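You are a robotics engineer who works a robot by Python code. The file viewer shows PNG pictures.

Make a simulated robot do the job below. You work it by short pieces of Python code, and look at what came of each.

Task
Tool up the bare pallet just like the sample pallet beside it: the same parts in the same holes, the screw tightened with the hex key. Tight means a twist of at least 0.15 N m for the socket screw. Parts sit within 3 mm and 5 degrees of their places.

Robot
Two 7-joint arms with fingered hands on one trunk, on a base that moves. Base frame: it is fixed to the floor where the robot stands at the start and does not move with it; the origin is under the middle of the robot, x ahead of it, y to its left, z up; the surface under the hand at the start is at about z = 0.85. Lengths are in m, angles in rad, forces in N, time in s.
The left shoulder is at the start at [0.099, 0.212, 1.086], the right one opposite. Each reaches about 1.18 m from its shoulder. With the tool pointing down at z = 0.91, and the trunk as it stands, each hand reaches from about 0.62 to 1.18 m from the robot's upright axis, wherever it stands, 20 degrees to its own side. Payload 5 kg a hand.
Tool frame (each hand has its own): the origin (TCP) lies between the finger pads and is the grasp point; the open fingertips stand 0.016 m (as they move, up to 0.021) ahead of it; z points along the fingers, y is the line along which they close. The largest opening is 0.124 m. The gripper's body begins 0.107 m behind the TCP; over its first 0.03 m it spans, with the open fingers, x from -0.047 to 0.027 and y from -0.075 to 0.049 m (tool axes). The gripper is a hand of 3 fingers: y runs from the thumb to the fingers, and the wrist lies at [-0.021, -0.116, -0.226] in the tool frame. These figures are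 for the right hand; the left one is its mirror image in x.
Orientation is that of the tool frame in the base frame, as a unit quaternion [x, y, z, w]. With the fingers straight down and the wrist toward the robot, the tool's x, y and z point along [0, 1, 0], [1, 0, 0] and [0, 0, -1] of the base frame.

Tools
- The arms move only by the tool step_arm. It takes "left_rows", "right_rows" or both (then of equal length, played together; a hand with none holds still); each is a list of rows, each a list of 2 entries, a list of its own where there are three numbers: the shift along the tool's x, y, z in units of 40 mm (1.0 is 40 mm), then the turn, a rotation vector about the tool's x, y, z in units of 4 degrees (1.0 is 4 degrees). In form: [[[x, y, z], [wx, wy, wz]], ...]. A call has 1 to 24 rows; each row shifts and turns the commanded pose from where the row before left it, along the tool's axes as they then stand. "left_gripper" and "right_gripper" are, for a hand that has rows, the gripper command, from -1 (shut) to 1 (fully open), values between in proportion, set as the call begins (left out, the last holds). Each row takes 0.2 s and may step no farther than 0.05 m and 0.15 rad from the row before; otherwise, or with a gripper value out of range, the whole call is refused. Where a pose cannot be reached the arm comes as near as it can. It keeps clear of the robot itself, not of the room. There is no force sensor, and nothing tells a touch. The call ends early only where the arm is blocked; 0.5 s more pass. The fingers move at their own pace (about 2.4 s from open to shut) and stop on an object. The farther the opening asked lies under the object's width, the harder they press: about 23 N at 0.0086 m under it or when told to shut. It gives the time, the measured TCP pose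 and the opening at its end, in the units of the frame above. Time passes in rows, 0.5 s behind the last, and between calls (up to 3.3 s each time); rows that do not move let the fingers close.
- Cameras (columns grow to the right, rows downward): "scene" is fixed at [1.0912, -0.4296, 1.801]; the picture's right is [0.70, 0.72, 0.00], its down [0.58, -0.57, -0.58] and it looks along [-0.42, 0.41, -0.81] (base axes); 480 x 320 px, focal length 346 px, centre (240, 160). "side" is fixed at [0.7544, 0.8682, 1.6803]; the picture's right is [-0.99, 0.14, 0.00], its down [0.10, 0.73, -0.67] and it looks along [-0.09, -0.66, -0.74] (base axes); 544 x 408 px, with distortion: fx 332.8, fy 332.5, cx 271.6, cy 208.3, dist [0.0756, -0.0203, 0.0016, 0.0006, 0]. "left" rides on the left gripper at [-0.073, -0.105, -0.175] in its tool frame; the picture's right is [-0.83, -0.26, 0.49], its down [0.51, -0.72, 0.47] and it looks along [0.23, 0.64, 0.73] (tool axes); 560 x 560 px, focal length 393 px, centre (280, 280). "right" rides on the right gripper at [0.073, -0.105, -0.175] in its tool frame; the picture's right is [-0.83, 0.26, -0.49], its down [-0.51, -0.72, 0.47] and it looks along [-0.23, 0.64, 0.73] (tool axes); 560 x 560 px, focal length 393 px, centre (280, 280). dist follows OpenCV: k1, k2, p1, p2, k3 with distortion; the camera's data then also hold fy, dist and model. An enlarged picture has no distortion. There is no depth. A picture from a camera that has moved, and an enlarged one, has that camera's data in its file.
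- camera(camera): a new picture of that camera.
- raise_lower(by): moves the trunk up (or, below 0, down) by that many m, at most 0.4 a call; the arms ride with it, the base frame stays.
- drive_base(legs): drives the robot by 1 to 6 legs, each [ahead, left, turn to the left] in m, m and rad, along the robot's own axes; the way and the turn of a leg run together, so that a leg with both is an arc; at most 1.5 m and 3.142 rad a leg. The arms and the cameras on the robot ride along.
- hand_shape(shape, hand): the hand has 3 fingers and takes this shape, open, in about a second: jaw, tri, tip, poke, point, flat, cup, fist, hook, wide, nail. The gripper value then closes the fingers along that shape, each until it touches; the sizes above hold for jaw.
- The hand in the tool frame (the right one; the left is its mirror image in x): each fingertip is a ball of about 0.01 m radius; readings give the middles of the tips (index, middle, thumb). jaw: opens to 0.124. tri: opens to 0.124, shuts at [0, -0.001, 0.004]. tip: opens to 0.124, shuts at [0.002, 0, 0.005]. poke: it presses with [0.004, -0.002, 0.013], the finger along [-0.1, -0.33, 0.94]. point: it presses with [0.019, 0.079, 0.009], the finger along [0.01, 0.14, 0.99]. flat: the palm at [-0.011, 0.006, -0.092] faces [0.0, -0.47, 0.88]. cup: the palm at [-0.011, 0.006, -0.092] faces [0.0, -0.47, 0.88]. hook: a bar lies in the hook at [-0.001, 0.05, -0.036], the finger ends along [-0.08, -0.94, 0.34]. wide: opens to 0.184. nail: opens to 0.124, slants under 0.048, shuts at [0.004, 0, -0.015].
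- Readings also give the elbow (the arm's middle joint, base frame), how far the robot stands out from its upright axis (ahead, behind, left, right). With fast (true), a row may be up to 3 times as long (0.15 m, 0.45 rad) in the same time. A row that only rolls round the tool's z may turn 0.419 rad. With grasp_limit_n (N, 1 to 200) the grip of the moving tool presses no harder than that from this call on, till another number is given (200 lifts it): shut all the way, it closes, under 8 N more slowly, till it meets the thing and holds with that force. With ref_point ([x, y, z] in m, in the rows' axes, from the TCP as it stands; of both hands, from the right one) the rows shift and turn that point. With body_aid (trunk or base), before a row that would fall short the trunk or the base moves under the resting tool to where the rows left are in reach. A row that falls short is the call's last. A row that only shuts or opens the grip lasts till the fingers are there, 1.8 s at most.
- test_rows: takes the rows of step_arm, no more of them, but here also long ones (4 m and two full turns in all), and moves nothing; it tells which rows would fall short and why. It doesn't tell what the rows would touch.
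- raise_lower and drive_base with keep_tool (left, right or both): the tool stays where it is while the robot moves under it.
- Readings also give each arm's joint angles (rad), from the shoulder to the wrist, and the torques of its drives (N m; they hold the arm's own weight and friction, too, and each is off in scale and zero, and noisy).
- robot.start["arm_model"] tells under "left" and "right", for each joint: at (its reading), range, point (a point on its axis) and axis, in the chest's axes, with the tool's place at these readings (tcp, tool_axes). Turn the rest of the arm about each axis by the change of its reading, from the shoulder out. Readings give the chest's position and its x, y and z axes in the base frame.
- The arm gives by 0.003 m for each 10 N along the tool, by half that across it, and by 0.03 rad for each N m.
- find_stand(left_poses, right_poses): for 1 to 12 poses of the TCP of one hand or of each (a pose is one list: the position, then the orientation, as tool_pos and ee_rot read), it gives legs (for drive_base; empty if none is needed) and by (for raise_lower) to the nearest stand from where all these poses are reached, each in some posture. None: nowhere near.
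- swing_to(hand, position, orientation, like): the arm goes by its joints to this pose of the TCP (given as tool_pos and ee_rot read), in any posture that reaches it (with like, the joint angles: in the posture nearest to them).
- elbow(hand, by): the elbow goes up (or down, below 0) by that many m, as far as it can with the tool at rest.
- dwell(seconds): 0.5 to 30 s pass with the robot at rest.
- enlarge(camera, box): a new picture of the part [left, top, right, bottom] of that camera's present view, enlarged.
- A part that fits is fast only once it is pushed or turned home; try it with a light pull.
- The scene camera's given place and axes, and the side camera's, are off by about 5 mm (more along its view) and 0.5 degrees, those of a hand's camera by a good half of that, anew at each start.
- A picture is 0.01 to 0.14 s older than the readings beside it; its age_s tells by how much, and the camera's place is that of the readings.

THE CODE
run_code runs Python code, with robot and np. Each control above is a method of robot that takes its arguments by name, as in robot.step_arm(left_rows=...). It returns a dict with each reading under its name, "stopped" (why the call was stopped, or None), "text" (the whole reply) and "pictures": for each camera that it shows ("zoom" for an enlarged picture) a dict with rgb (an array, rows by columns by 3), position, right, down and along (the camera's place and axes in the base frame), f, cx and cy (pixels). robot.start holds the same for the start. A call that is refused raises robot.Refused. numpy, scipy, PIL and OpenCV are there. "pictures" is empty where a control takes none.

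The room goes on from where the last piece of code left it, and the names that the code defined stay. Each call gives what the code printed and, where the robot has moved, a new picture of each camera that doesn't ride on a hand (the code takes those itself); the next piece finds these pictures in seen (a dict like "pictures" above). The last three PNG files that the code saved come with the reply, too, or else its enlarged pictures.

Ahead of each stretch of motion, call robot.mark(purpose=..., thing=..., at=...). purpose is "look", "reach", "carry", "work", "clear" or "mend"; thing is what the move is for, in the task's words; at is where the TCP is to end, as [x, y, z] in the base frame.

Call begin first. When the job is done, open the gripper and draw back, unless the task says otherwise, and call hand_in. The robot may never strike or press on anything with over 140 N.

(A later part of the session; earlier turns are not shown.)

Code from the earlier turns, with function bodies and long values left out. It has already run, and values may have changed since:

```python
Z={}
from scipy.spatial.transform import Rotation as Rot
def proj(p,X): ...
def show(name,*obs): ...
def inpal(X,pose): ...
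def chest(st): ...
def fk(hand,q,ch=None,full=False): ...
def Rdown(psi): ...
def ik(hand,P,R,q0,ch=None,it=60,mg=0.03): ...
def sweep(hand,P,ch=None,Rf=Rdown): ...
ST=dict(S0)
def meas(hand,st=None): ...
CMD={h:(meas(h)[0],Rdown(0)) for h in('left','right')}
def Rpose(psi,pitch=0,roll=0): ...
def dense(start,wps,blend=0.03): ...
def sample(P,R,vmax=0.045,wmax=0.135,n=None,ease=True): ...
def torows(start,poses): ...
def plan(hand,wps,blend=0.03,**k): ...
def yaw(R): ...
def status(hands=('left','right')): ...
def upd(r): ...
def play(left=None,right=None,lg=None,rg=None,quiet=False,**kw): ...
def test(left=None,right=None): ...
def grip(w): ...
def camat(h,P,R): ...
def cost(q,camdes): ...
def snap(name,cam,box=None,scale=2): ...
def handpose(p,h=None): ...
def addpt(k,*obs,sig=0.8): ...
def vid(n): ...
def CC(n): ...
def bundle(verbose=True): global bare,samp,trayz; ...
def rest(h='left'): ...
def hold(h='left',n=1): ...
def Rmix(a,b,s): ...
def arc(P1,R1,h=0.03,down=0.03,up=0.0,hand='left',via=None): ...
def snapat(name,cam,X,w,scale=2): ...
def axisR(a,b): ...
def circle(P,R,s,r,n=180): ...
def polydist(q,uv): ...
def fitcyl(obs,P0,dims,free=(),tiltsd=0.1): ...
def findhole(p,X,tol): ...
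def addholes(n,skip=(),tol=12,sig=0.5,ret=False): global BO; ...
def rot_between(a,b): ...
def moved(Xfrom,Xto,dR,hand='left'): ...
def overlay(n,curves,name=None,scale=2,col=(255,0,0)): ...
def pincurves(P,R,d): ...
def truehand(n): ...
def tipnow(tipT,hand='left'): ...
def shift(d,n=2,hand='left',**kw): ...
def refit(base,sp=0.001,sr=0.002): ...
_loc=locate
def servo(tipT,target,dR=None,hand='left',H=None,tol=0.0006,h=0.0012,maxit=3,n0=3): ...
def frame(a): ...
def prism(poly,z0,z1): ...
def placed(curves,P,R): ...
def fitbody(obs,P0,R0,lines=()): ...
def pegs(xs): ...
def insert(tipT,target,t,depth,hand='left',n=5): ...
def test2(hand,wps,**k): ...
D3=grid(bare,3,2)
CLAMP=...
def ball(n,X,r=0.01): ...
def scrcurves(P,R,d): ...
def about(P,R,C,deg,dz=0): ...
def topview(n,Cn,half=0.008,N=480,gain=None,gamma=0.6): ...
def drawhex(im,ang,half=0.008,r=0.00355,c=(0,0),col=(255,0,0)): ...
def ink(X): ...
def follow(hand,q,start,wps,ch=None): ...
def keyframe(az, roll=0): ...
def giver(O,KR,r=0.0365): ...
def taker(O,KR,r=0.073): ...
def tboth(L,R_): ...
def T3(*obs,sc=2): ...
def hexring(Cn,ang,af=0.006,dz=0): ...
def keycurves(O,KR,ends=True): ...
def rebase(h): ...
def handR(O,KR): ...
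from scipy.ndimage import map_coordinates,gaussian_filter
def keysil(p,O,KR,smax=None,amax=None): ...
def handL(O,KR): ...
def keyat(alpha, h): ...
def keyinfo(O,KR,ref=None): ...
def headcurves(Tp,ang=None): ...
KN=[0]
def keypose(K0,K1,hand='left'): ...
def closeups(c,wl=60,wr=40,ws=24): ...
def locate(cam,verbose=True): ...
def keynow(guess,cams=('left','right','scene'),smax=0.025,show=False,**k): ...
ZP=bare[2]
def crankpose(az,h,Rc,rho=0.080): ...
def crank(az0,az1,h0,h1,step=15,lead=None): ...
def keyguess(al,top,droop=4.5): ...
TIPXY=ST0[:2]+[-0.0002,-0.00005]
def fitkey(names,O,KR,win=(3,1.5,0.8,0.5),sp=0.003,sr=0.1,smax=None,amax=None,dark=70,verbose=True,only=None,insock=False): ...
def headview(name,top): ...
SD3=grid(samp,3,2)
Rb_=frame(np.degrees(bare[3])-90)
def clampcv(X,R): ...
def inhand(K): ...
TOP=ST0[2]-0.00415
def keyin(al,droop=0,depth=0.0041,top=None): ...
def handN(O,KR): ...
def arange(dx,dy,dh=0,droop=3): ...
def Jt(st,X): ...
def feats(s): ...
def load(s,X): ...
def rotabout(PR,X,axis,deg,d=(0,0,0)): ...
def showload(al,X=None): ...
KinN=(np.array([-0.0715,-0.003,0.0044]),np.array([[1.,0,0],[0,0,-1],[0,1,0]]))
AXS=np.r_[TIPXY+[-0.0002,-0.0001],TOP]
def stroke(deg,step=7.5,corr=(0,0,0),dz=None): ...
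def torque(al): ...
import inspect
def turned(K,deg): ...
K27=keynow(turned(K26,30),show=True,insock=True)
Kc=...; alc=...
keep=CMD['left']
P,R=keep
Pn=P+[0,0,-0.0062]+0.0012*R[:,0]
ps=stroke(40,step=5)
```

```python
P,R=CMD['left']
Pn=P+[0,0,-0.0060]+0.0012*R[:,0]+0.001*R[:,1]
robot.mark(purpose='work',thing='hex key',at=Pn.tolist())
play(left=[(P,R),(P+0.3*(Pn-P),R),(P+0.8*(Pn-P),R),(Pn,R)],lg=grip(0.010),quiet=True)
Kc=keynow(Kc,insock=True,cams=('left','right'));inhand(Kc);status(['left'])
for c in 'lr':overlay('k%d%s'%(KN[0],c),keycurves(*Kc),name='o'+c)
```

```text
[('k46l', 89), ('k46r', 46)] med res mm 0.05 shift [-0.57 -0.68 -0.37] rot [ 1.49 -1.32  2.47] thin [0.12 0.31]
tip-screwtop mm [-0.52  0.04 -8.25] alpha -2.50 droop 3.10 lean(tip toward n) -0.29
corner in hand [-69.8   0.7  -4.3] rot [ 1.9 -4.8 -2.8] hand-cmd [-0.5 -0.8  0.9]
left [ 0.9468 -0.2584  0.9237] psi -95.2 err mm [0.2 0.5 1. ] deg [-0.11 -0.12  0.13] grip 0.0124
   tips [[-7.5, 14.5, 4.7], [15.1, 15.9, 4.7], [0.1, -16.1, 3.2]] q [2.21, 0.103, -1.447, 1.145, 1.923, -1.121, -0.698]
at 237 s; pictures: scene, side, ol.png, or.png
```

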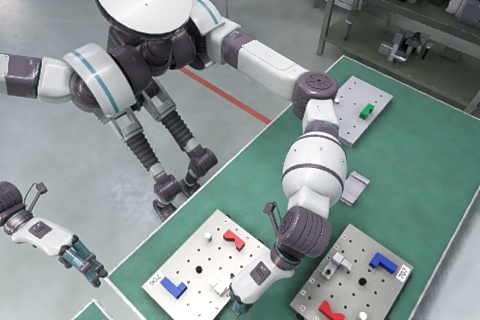

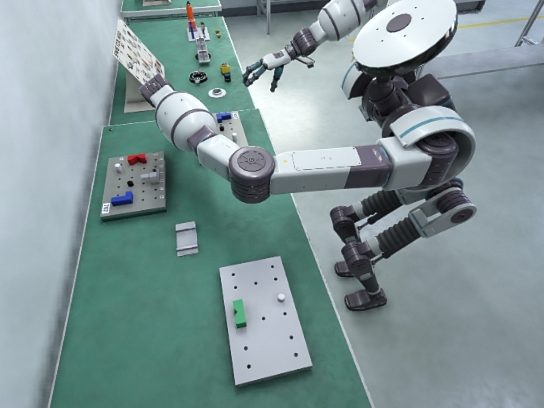

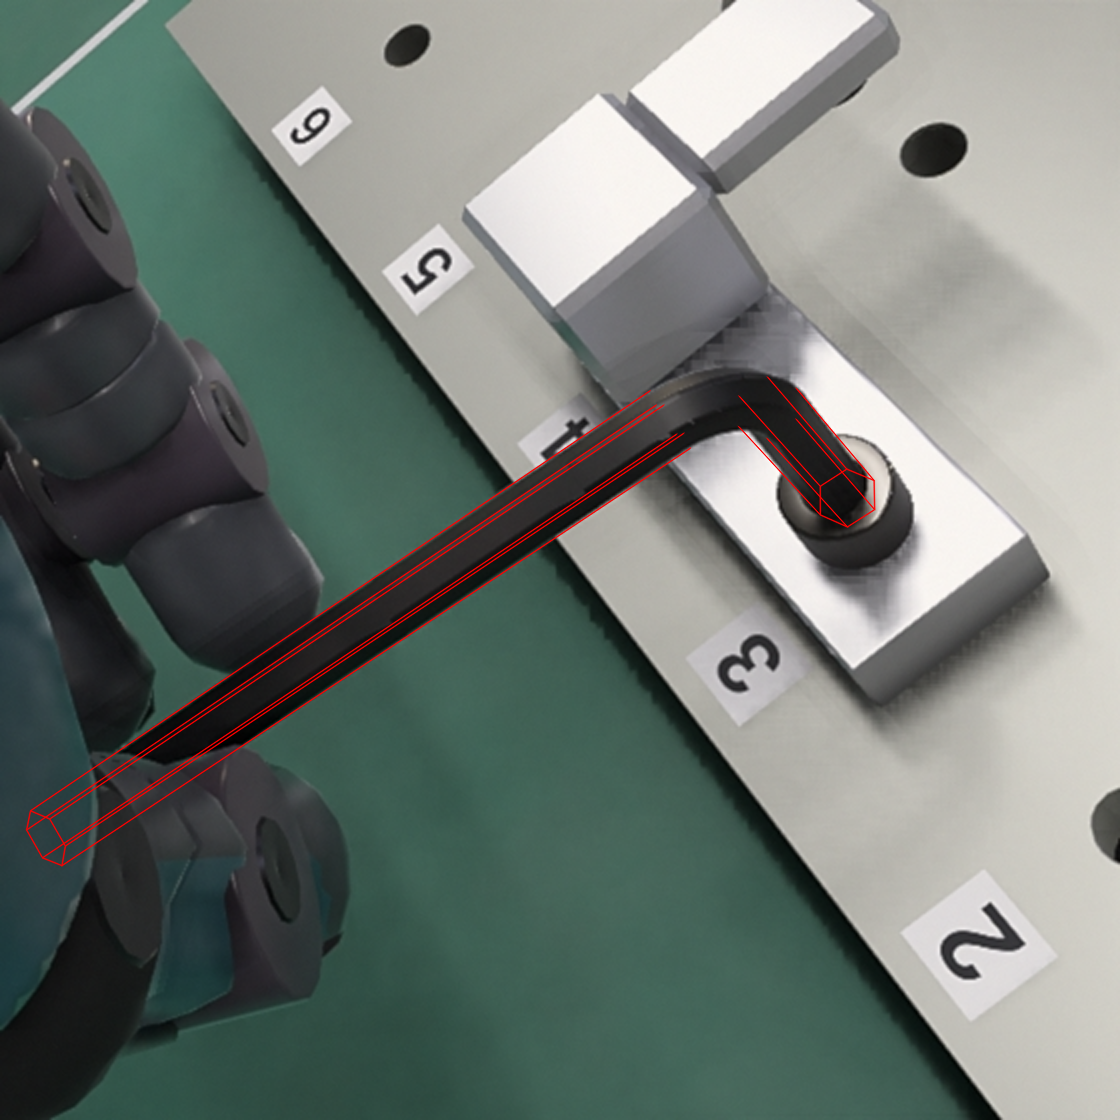

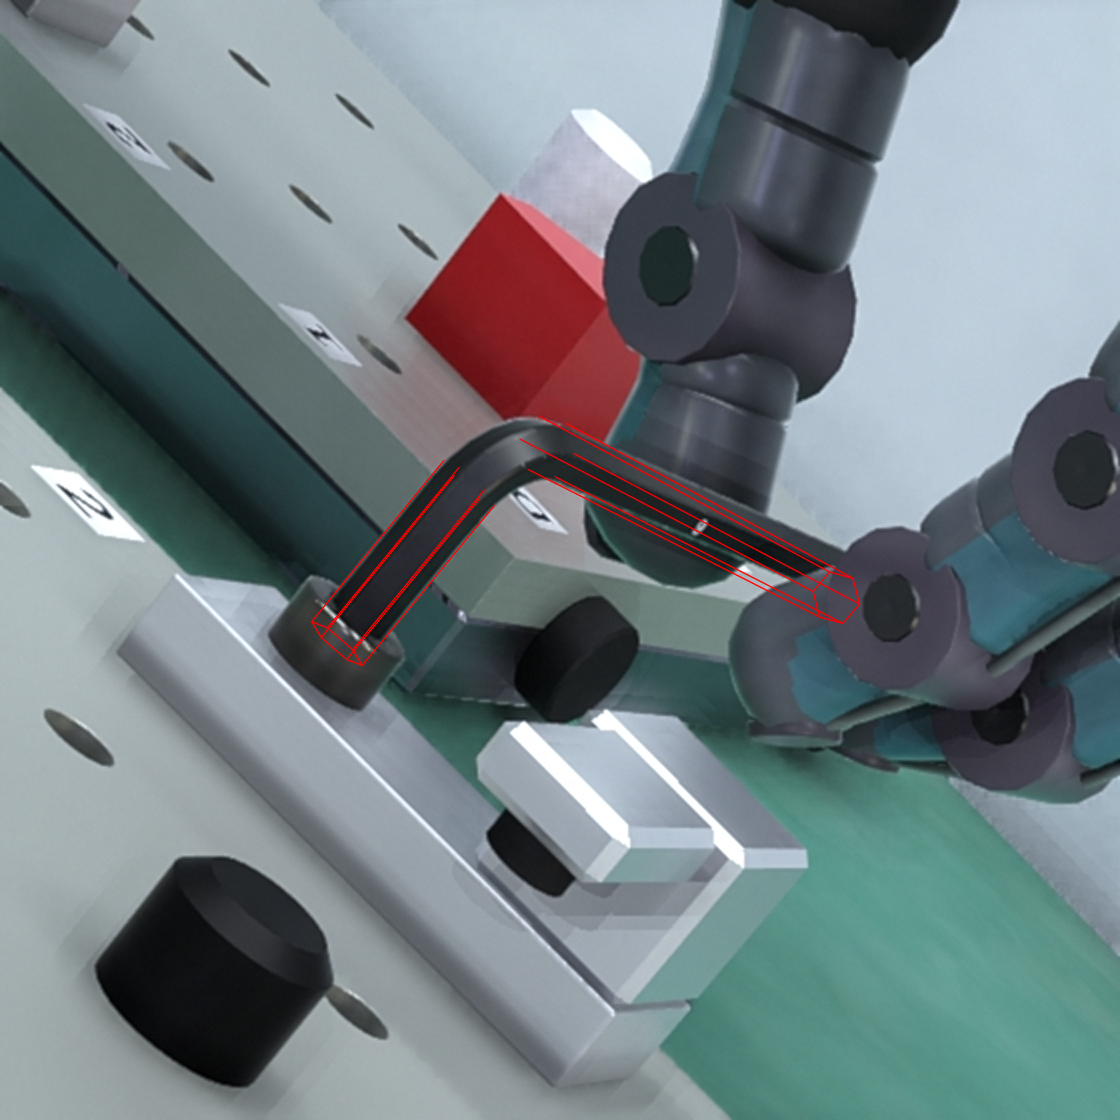

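```python
robot.mark(purpose='work',thing='socket screw',at=stroke(24)[-1][0].tolist())
play(left=hold('left',1),lg=-1,quiet=True,grasp_limit_n=20)
Kc=keynow(Kc,insock=True,cams=('left','right'));inhand(Kc);alc=azim=np.degrees(np.arctan2(Kc[1][1,0],Kc[1][0,0]));torque(alc)
for i in range(3):
    r=play(left=stroke(8,step=8),quiet=True);alc-=8
    t=torque(alc)
    Kc=keynow(turned(Kc,8),insock=True,cams=('left','right'));a=Kc[1][:,0];alm=np.degrees(np.arctan2(a[1],a[0]));KinL=inhand(Kc)
    print('--- cmd %.1f meas %.1f lag %.2f twist %.2f'%(alc,alm,alm-alc,t))
    if t>0.2 or alm-alc>1.5 or r.get('stopped'):break
status(['left'])
for c in 'lr':overlay('k%d%s'%(KN[0],c),keycurves(*Kc),name='o'+c)
```

```text
[('k47l', 14), ('k47r', 63)] med res mm 0.19 shift [-1.61  2.02  0.14] rot [-3.81 -3.31 -1.32] thin [0.19 0.28]
tip-screwtop mm [-0.29 -0.07 -8.08] alpha -3.90 droop -0.42 lean(tip toward n) -3.91
corner in hand [-71.5  -1.5  -5.1] rot [-1.7 -1.3 -1.4] hand-cmd [-0.7 -1.1  0.4]
force at grip a,up,n [3.9 2.8 1. ] sd [0.4 0.5 0.7] -> twist -0.07 Nm res [ 1.65  2.71  2.03 -2.65 -0.62  0.69 -0.08]
force at grip a,up,n [1.6 2.4 0.4] sd [0.4 0.5 0.7] -> twist -0.03 Nm res [ 2.66  0.63  0.58 -0.81 -0.14  0.41  0.04]
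[('k48l', 40), ('k48r', 77)] med res mm 0.05 shift [-2.69 -0.06 -0.76] rot [-0.05 -5.31 -1.76] thin [0.14 0.19]
tip-screwtop mm [-0.06 -0.18 -8.76] alpha -13.72 droop -5.61 lean(tip toward n) -2.78
corner in hand [-73.5  -1.3  -3.8] rot [-0.4  3.8  0.7] hand-cmd [-1.6 -1.2  0.9]
--- cmd -11.9 meas -13.7 lag -1.82 twist -0.03
force at grip a,up,n [0.5 2.5 1. ] sd [0.4 0.5 0.8] -> twist -0.07 Nm res [ 2.81  0.43  0.31 -0.9  -0.09  0.12  0.23]
[('k49l', 48), ('k49r', 83)] med res mm 0.03 shift [-0.62 -0.81  0.25] rot [ 1.53 -1.3  -1.31] thin [0.12 0.17]
tip-screwtop mm [-0.02 -0.21 -8.53] alpha -23.23 droop -6.23 lean(tip toward n) -0.85
corner in hand [-73.8  -0.2  -4. ] rot [1.3 4.6 2. ] hand-cmd [-1.8 -1.   0.8]
--- cmd -19.9 meas -23.2 lag -3.33 twist -0.07
force at grip a,up,n [0.6 3.5 0.9] sd [0.4 0.5 0.8] -> twist -0.06 Nm res [ 2.8   1.02  0.64 -1.22  0.27  0.19 -0.  ]
[('k50l', 60), ('k50r', 82)] med res mm 0.03 shift [-0.13  0.05 -0.  ] rot [ 0.16 -0.36 -1.09] thin [0.13 0.12]
tip-screwtop mm [-0.02 -0.14 -8.55] alpha -32.36 droop -6.45 lean(tip toward n) -0.52
corner in hand [-73.6  -1.3  -4.2] rot [1.5 4.6 3.2] hand-cmd [-2.6 -1.6  0.8]
--- cmd -27.9 meas -32.4 lag -4.46 twist -0.06
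left [ 0.9363 -0.2894  0.9219] psi -119.4 err mm [-2.1 -1.7 -0.7] deg [-0.03  0.08 -0.04] grip 0.0003
   tips [[-7.0, 7.3, 4.9], [14.8, 3.8, 3.0], [-0.5, -3.6, 1.0]] q [2.215, -0.073, -1.435, 0.843, 2.112, -1.386, -1.199]
at 241 s; pictures: scene, side, ol.png, or.png
```

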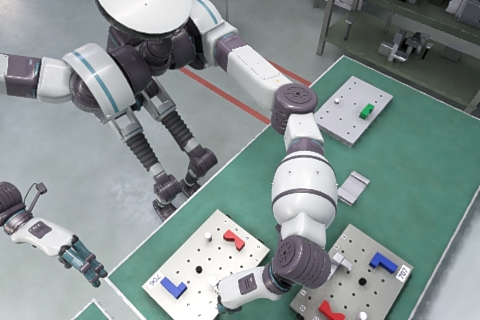

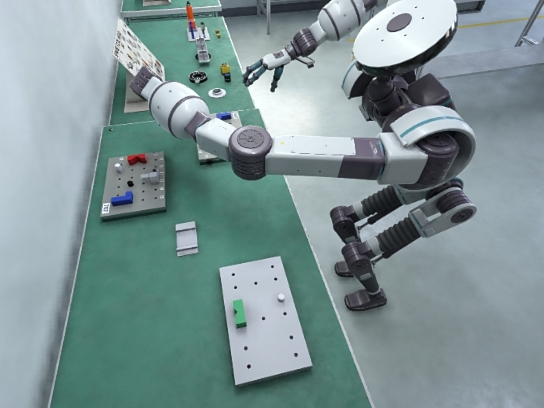

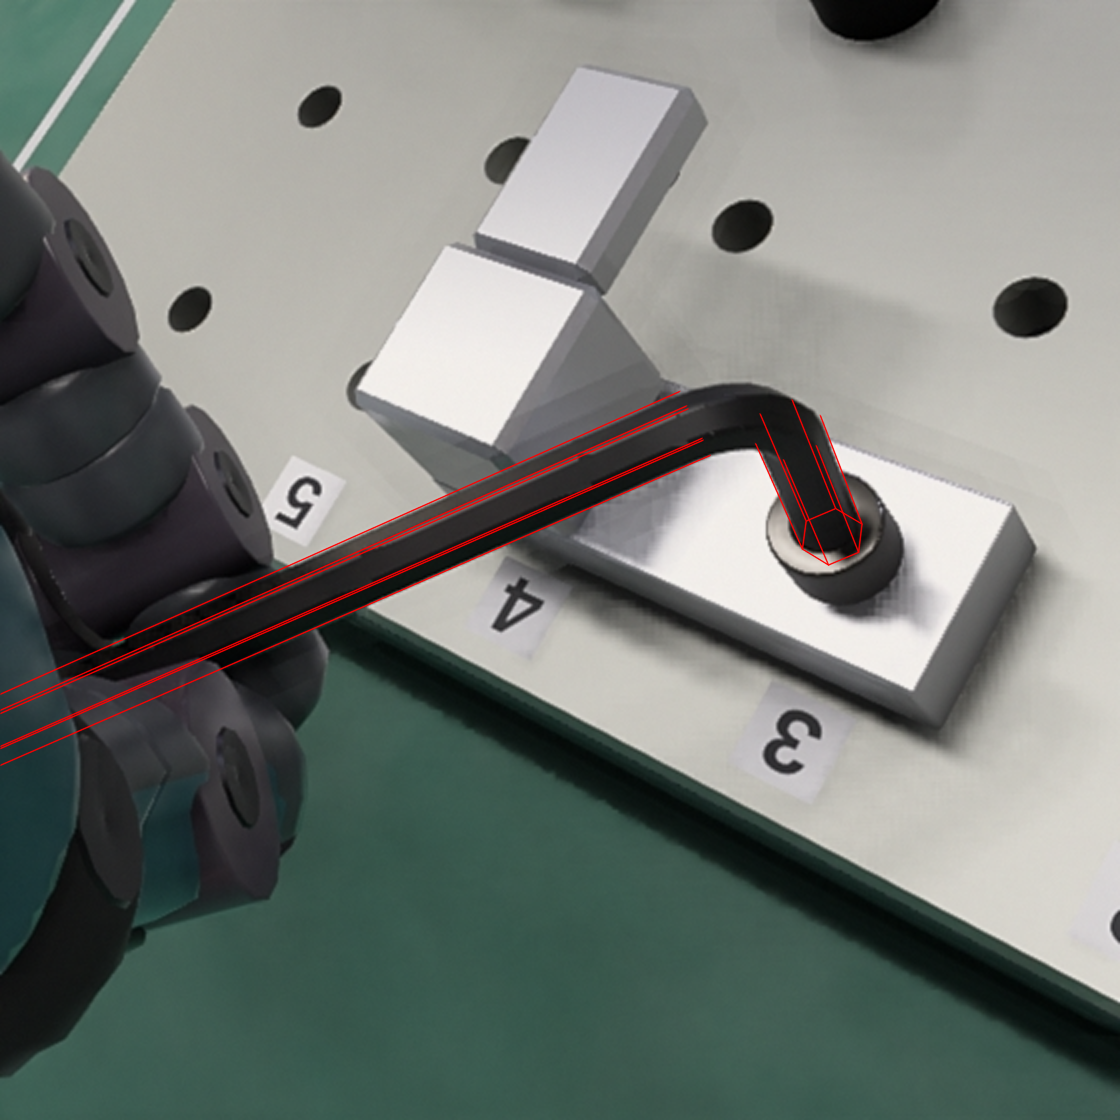

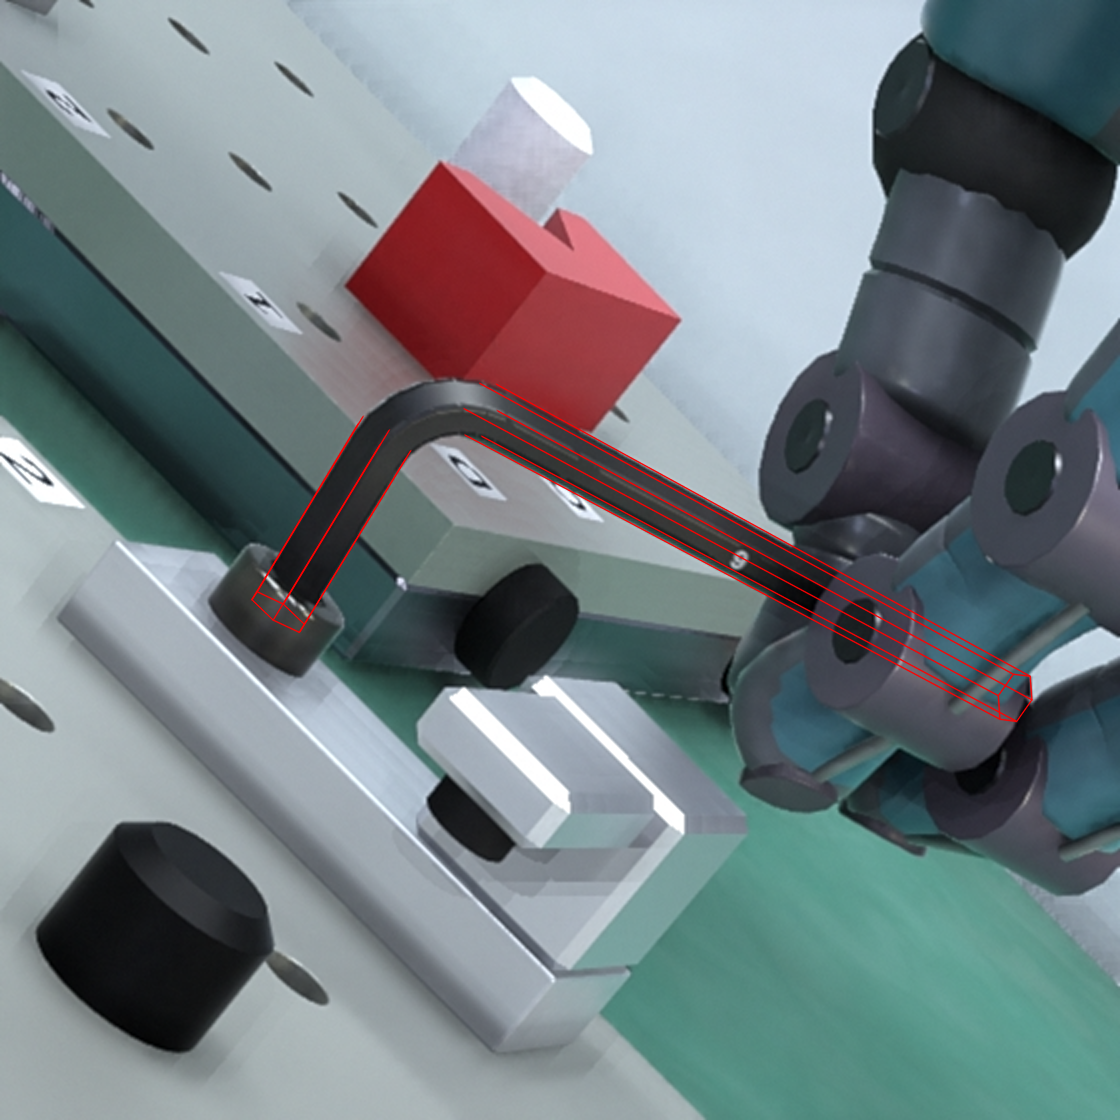

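```python
print(robot.start['arm_model']['left'])
def stroke2(deg,rot,step=6,corr=(0,0,0)):
    # TCP goes round the screw by deg, the hand turns only by rot
    n=max(2,int(np.ceil(abs(deg)/step))+1);v=np.ones(n);v[0]=.5;v[-1]=.5;us=np.cumsum(v)/v.sum();P,R=CMD['left'];ps=[]
    for u in us:
        p,_=about(P,R,AXS,-deg*u,-0.00125*deg*u/360);_,r=about(P,R,AXS,-rot*u,0);ps.append((p+np.array(corr)*u,r))
    return ps
print(robot.test_rows(left_rows=torows(CMD['left'],stroke(50,step=5)))['text'])
print(robot.test_rows(left_rows=torows(CMD['left'],stroke2(60,20,step=5)))['text'])
def postgap(P,R,tips):
    out=[]
    for t in tips:
        X=Rb_.T@(P+R@np.array(t)-D3);q=np.clip(X,[0.030,-0.012,0.012],[0.054,0.012,0.036]);out.append(round((np.linalg.norm(X-q)-0.010)*1000,1))
    return out
H=truehand(locate('left',False));off=H[0]-CMD['left'][0]
for d in range(0,70,8):
    p,r=stroke(d+1e-6)[-1];p2,r2=stroke2(d+1e-6,d/3)[-1]
    print(d,postgap(p+off,r,ST['left_fingertips']),postgap(p2+off,r2,ST['left_fingertips']))
```

```text
{'at': [1.91515, 1.01945, -0.44471, 2.11115, 1.3076, -2.00992, 0.77213], 'range': [[-1.15192, 2.96706], [-0.40143, 2.56563], [-2.56563, 2.56563], [0.03491, 2.51327], [-2.86234, 2.86234], [-2.00713, 2.00713], [-3.00197, 3.00197]], 'point': [[0.02, 0.1279, 0.0], [0.02, 0.2117, 0.0], [0.0908, 0.334, 0.0254], [0.2573, 0.6112, 0.1196], [0.2423, 0.544, 0.2481], [0.1765, 0.3544, 0.4715], [0.2291, 0.3544, 0.4555]], 'axis': [[0.0, -1.0, 0.0], [-0.3376, 0.0, 0.9413], [-0.4931, -0.8518, -0.1768], [0.8691, -0.4729, -0.1453], [0.2192, 0.6314, -0.7438], [-0.2022, -0.7164, -0.6677], [-0.9571, 0.0001, 0.2897]], 'slides': [False, False, False, False, False, False, False], 'tcp': [0.403, 0.333, 0.3577], 'tool_axes': [[0.0, 1.0, -0.0001], [0.8074, 0.0, 0.59], [0.59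, -0.0001, -0.8074]]}
left hand would fall short: row 8 (row 8: joint 2 at its end (1 is at the shoulder); short by 0.005 m and 0.087 rad; no clear posture reaches the last pose from here; it does with the base 0.1 m ahead and 0.0 to the left; it does with the tool turned by [0.105, -0.506, 0.017] rad about the base axes; with body_aid the robot looks for a place from which the rows are in reach)
left fingertips at the last pose, as now bent (base frame): [[0.88, -0.319, 0.92], [0.888, -0.341, 0.922], [0.892, -0.324, 0.923]]
every row is in reach
left fingertips at the last pose, as now bent (base frame): [[0.866, -0.325, 0.92], [0.883, -0.341, 0.921], [0.879, -0.323, 0.923]]
0 [np.float64(25.5), np.float64(45.5), np.float64(37.5)] [np.float64(25.5), np.float64(45.5), np.float64(37.5)]
8 [np.float64(19.2), np.float64(38.4), np.float64(31.9)] [np.float64(19.3), np.float64(39.4), np.float64(31.6)]
16 [np.float64(12.3), np.float64(32.1), np.float64(25.3)] [np.float64(12.5), np.float64(33.8), np.float64(24.8)]
24 [np.float64(5.9), np.float64(27.0), np.float64(18.5)] [np.float64(7.1), np.float64(29.0), np.float64(17.7)]
32 [np.float64(2.1), np.float64(23.8), np.float64(12.9)] [np.float64(5.1), np.float64(25.4), np.float64(11.7)]
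40 [np.float64(2.9), np.float64(23.3), np.float64(9.6)] [np.float64(7.2), np.float64(23.5), np.float64(8.1)]
48 [np.float64(3.8), np.float64(24.8), np.float64(9.9)] [np.float64(8.8), np.float64(23.6), np.float64(8.4)]
56 [np.float64(3.5), np.float64(25.1), np.float64(11.0)] [np.float64(9.1), np.float64(24.6), np.float64(9.1)]
64 [np.float64(3.8), np.float64(24.4), np.float64(10.9)] [np.float64(10.9), np.float64(24.2), np.float64(8.7)]
at 241 s; pictures: scene, side, 1916_zoom.png, 1917_zoom.png, 1918_zoom.png
```

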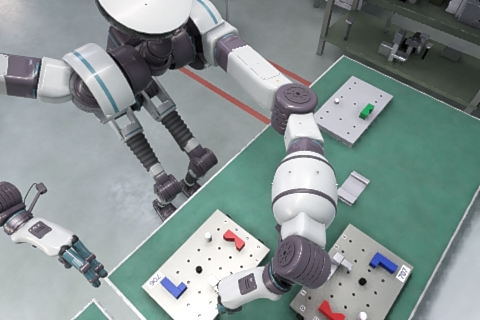

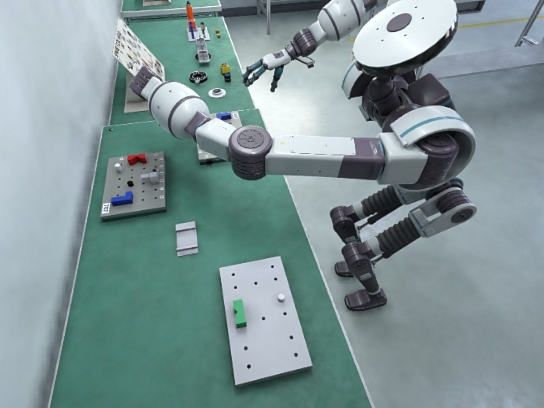

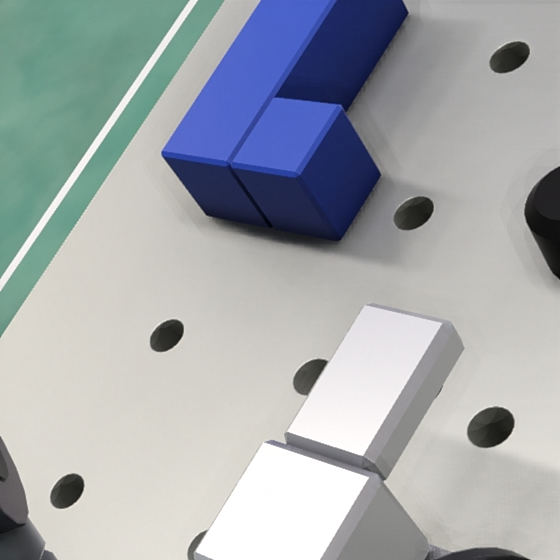

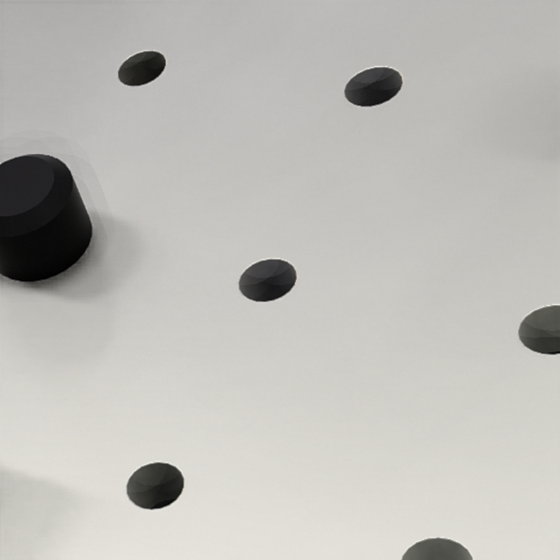

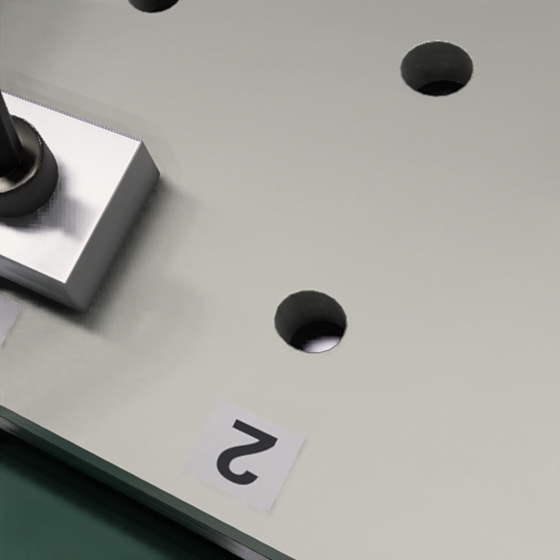

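```python
robot.mark(purpose='work',thing='socket screw',at=stroke(24)[-1][0].tolist())
alc=-32.4
for i,(rot,dz) in enumerate([(7,-0.0015),(6,-0.0007),(5,0)]):
    r=play(left=stroke2(8,rot,step=8,corr=(0.0004,0.0002,dz)),quiet=True);alc-=8
    Kc=keynow(turned(Kc,8),insock=True,cams=('left','right'));a=Kc[1][:,0];alm=np.degrees(np.arctan2(a[1],a[0]));KinL=inhand(Kc)
    t=torque(alm)
    print('--- cmd %.1f meas %.1f lag %.2f twist %.2f'%(alc,alm,alm-alc,t))
    if t>0.2 or alm-alc>1.5 or r.get('stopped'):break
status(['left'])
for c in 'lr':overlay('k%d%s'%(KN[0],c),keycurves(*Kc),name='o'+c)
```

```text
[('k51l', 74), ('k51r', 70)] med res mm 0.04 shift [ 0.1   0.06 -0.12] rot [-0.07  0.21  0.42] thin [0.15 0.19]
tip-screwtop mm [-0.03 -0.13 -8.7 ] alpha -39.92 droop -6.33 lean(tip toward n) -0.71
corner in hand [-73.8  -2.4  -5.1] rot [1.6 4.3 3.8] hand-cmd [-2.9 -1.2  1.6]
force at grip a,up,n [0.6 1.7 0. ] sd [0.5 0.5 0.8] -> twist -0.00 Nm res [ 1.78 -0.68  0.75 -0.34  0.08  0.17 -0.03]
--- cmd -40.4 meas -39.9 lag 0.48 twist -0.00
[('k52l', 70), ('k52r', 64)] med res mm 0.04 shift [-0.19 -0.43  0.14] rot [ 0.68 -0.26  0.13] thin [0.14 0.16]
tip-screwtop mm [-0.08 -0.2  -8.61] alpha -47.86 droop -6.00 lean(tip toward n) -0.07
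corner in hand [-73.7  -4.4  -5.2] rot [1.8 4.1 5.6] hand-cmd [-3.2 -1.1  2.1]
force at grip a,up,n [0.9 1.9 0.1] sd [0.5 0.4 0.8] -> twist -0.01 Nm res [ 1.17  0.31  0.55 -0.31  0.26  0.27  0.02]
--- cmd -48.4 meas -47.9 lag 0.54 twist -0.01
[('k53l', 71), ('k53r', 64)] med res mm 0.04 shift [-0.19  0.   -0.03] rot [ 0.01 -0.24  0.63] thin [0.14 0.19]
tip-screwtop mm [-0.13 -0.18 -8.66] alpha -55.24 droop -6.13 lean(tip toward n) 0.14
corner in hand [-74.8  -7.8  -5.9] rot [2.2 4.  8.2] hand-cmd [-2.4 -1.5  1.9]
force at grip a,up,n [1.4 2.4 0.7] sd [0.5 0.4 0.8] -> twist -0.05 Nm res [ 1.27  1.31  0.02 -0.74  0.35  0.42  0.05]
--- cmd -56.4 meas -55.2 lag 1.16 twist -0.05
left [ 0.9191 -0.3114  0.9231] psi -137.2 err mm [-1.4 -1.1  2.7] deg [-0.33  0.16  0.1 ] grip 0.0003
   tips [[-7.0, 7.3, 4.9], [14.8, 3.8, 3.0], [-0.5, -3.6, 1.0]] q [2.215, -0.239, -1.393, 0.59, 2.124, -1.628, -1.52]
at 243 s; pictures: scene, side, ol.png, or.png
```

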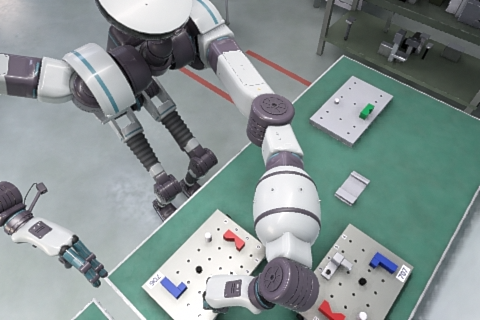

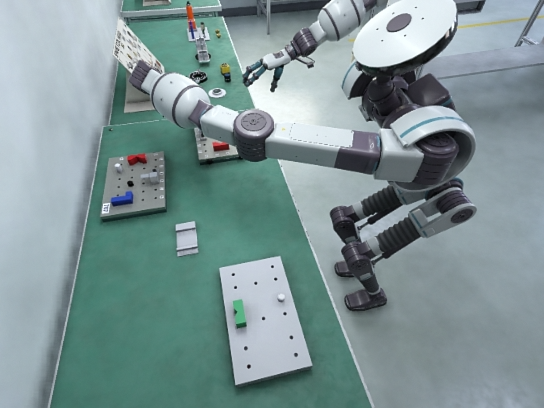

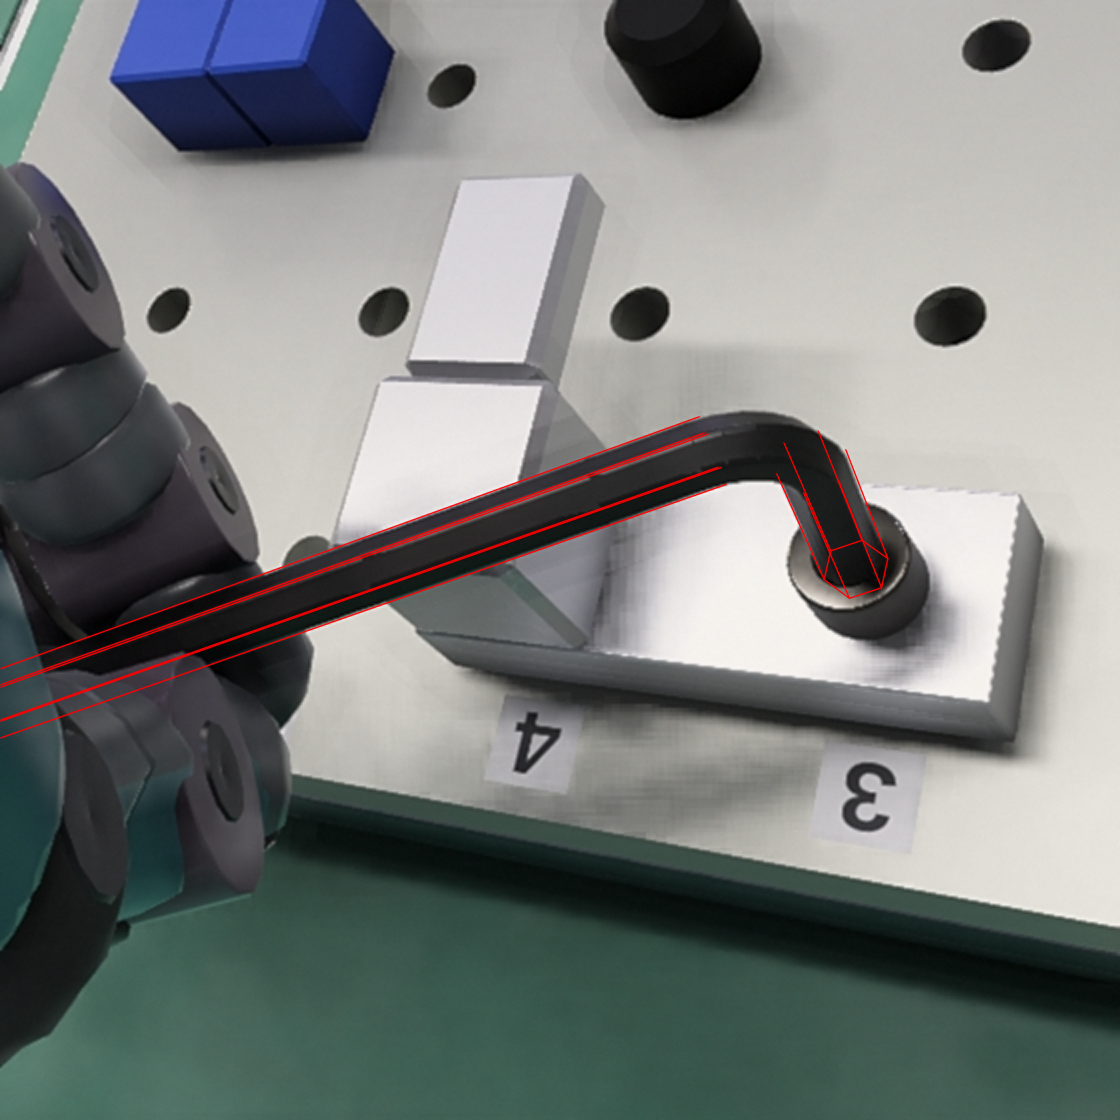

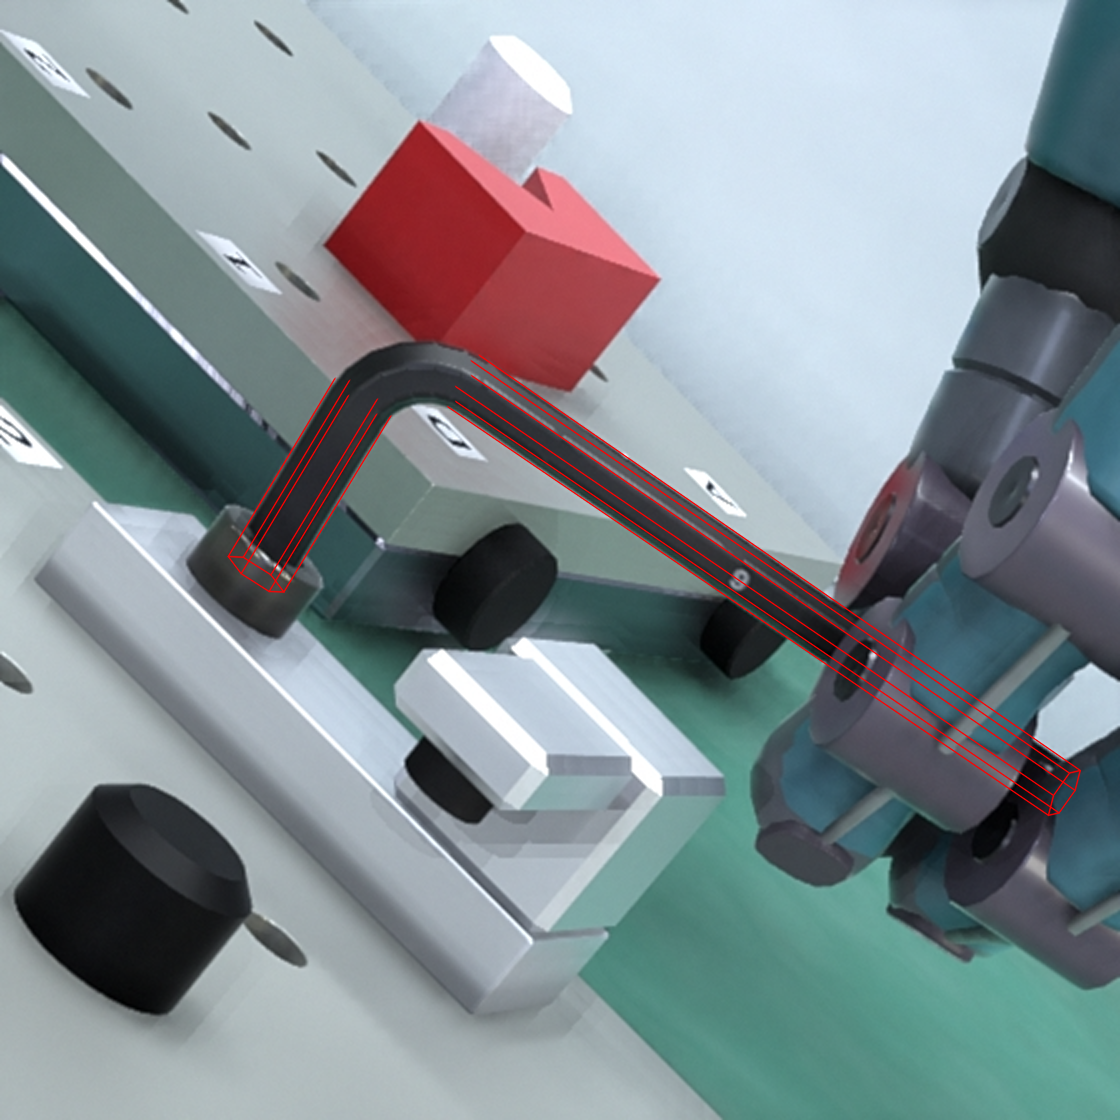

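```python
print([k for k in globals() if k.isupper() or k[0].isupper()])
locate('right')
snapat('hd1','right',np.r_[TIPXY,ZP+0.014],93.4,0)
print(Z['hd1']['f'],Z['hd1']['position'])
snapat('hd2','right',np.r_[TIPXY,ZP+0.014],46,0)
print(Z['hd2']['f'])
overlay('hd2',headcurves(np.r_[TIPXY,ZP+0.020])+clampcv(D3,Rb_),name='hd2')
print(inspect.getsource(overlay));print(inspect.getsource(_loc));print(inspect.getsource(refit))
```

```text
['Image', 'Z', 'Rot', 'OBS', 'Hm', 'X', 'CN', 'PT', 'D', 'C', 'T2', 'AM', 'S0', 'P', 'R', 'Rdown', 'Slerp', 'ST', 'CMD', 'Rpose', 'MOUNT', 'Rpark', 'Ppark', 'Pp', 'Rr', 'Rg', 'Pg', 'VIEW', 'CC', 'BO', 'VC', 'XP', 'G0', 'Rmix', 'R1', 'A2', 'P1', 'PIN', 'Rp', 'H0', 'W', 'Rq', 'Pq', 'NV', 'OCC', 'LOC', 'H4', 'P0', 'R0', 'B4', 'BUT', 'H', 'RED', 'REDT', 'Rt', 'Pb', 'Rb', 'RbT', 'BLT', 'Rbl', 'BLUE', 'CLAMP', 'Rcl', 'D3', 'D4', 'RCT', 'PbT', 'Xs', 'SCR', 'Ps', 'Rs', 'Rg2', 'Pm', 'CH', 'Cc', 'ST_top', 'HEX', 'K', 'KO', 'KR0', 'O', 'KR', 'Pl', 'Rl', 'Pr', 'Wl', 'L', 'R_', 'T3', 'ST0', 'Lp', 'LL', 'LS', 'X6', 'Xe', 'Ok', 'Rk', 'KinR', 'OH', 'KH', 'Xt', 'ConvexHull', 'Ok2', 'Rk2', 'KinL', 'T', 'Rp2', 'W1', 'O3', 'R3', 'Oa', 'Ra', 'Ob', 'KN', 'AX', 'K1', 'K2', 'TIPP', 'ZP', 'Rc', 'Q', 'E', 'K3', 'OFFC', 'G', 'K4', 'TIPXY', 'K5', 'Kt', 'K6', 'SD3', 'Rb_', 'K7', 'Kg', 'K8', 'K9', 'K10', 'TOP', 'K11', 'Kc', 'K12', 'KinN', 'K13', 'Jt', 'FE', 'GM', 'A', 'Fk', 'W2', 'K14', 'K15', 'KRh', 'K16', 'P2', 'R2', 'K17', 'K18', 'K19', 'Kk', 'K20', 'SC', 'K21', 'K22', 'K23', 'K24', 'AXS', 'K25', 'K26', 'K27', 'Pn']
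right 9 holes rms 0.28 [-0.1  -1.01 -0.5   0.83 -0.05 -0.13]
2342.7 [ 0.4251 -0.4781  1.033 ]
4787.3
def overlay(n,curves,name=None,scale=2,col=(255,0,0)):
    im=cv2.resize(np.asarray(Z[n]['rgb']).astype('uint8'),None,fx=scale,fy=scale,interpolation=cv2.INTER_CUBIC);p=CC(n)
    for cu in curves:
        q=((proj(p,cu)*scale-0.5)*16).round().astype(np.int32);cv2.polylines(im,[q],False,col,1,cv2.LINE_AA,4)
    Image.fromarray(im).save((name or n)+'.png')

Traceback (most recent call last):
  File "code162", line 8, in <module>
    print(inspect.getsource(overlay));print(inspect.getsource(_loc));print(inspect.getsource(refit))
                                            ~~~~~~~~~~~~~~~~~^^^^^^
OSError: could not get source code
at 243 s; pictures: hd2.png
```

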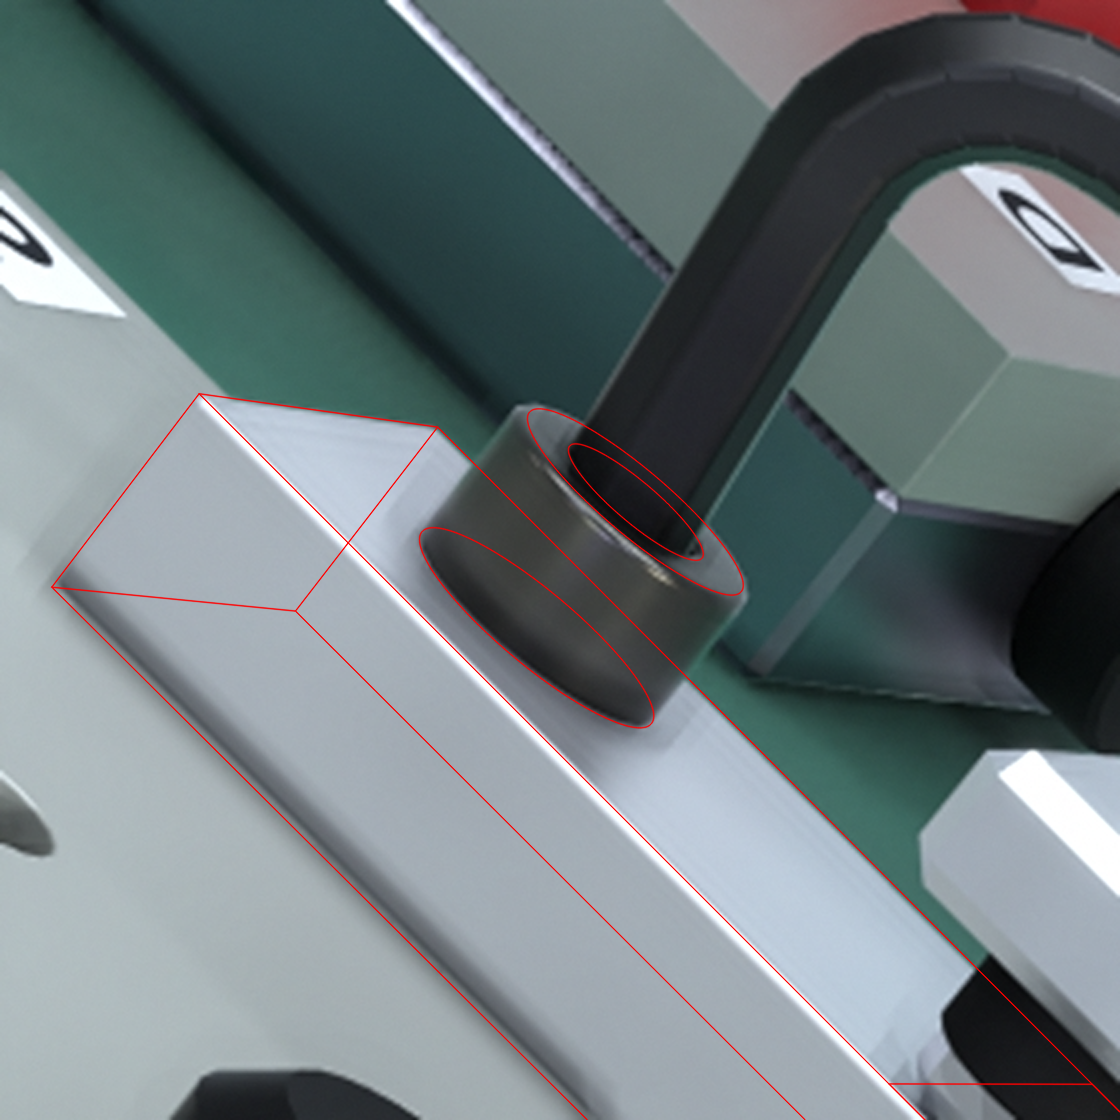

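```python
def edgeoff(n,Xs_,dirv,w=1.0,mode='step'):
    # signed shift (mm, along dirv in space) of an image edge from the model points
    p=CC(n);g=np.asarray(Z[n]['rgb']).astype(float).mean(2);out=[]
    for X in Xs_:
        ts=np.arange(-w,w+1e-9,0.02);q=proj(p,X+ts[:,None]*dirv/1000)-0.5
        if q.min()<1 or q.max()>g.shape[0]-2:continue
        v=map_coordinates(g,[q[:,1],q[:,0]],order=3);d=np.abs(np.gradient(gaussian_filter(v,3)))
        if mode=='peak':d=gaussian_filter(v,3)-v.min()
        k=np.argmax(d);m=(d>0.6*d[k])&(np.abs(ts-ts[k])<0.4);out.append((ts[m]*d[m]).sum()/d[m].sum())
    return (np.median(out),np.std(out)) if out else (np.nan,np.nan)
def headgap(n,Xd,XY):
    cam=CC(n)['position'];a0=np.arctan2(cam[1]-XY[1],cam[0]-XY[0]);up=np.array([0,0,1.])
    arc=[np.r_[XY+0.0065*np.array([np.cos(a0+t),np.sin(a0+t)]),Xd[2]+0.012] for t in np.radians(np.arange(-50,51,5))]
    ln=lambda y,z,xs:[Xd+Rb_@[x/1000,y/1000,z/1000] for x in xs]
    h=edgeoff(n,arc,up,0.9);f=edgeoff(n,ln(-12,11.7,range(-8,22,2)),up,0.9,'peak');b=edgeoff(n,ln(12,12,range(14,24,1)),up,0.9);bt=edgeoff(n,ln(-12,0,range(-8,22,2)),up,0.8)
    print(n,'head %.3f(%.2f) front %.3f(%.2f) back %.3f(%.2f) foot %.3f(%.2f)'%(h+f+b+bt),' head-front %.3f head-back %.3f'%(h[0]-f[0],h[0]-b[0]))
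for n in ['k39r','k40r','k41r','k42r','k43r','k44r','k45r','k46r','k48r','k49r','k50r','k51r','k52r','k53r','hd1','hd2']:headgap(n,D3,TIPXY)
print(SD3)
snapat('hs','right',SD3+[0,0,0.014],40,0);overlay('hs',headcurves(SD3+[0,0,0.020])+clampcv(SD3,Rb_),name='hs')
```

```text
k39r head 0.503(0.04) front 0.210(0.03) back -0.041(0.26) foot 0.343(0.04)  head-front 0.293 head-back 0.544
k40r head 0.418(0.03) front 0.243(0.02) back -0.036(0.26) foot 0.313(0.02)  head-front 0.174 head-back 0.453
k41r head 0.380(0.02) front 0.178(0.03) back -0.050(0.26) foot 0.313(0.02)  head-front 0.202 head-back 0.429
k42r head 0.331(0.01) front 0.207(0.02) back -0.040(0.25) foot 0.293(0.02)  head-front 0.123 head-back 0.371
k43r head 0.290(0.02) front 0.139(0.02) back -0.078(0.27) foot 0.312(0.03)  head-front 0.151 head-back 0.368
k44r head 0.281(0.02) front 0.200(0.02) back -0.044(0.26) foot 0.310(0.02)  head-front 0.081 head-back 0.325
k45r head 0.239(0.02) front 0.224(0.02) back -0.050(0.26) foot 0.301(0.02)  head-front 0.015 head-back 0.289
k46r head 0.300(0.04) front 0.272(0.03) back 0.000(0.25) foot 0.340(0.02)  head-front 0.028 head-back 0.300
k48r head 0.271(0.07) front 0.281(0.03) back 0.010(0.24) foot 0.323(0.02)  head-front -0.010 head-back 0.261
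k49r head 0.208(0.02) front 0.225(0.03) back -0.041(0.26) foot 0.292(0.02)  head-front -0.018 head-back 0.248
k50r head 0.188(0.02) front 0.240(0.03) back -0.039(0.26) foot 0.291(0.02)  head-front -0.051 head-back 0.227
k51r head 0.150(0.02) front 0.152(0.02) back -0.078(0.26) foot 0.240(0.03)  head-front -0.002 head-back 0.229
k52r head 0.141(0.01) front 0.191(0.03) back -0.079(0.26) foot 0.232(0.02)  head-front -0.050 head-back 0.220
k53r head 0.130(0.02) front 0.141(0.03) back -0.090(0.27) foot 0.272(0.01)  head-front -0.011 head-back 0.220
hd1 head 0.123(0.02) front 0.136(0.03) back -0.105(0.28) foot 0.271(0.02)  head-front -0.013 head-back 0.228
hd2 head 0.090(0.01) front 0.151(0.02) back -0.138(0.29) foot 0.282(0.02)  head-front -0.061 head-back 0.228
[ 1.0414 -0.0661  0.8773]
at 243 s; pictures: hs.png
```

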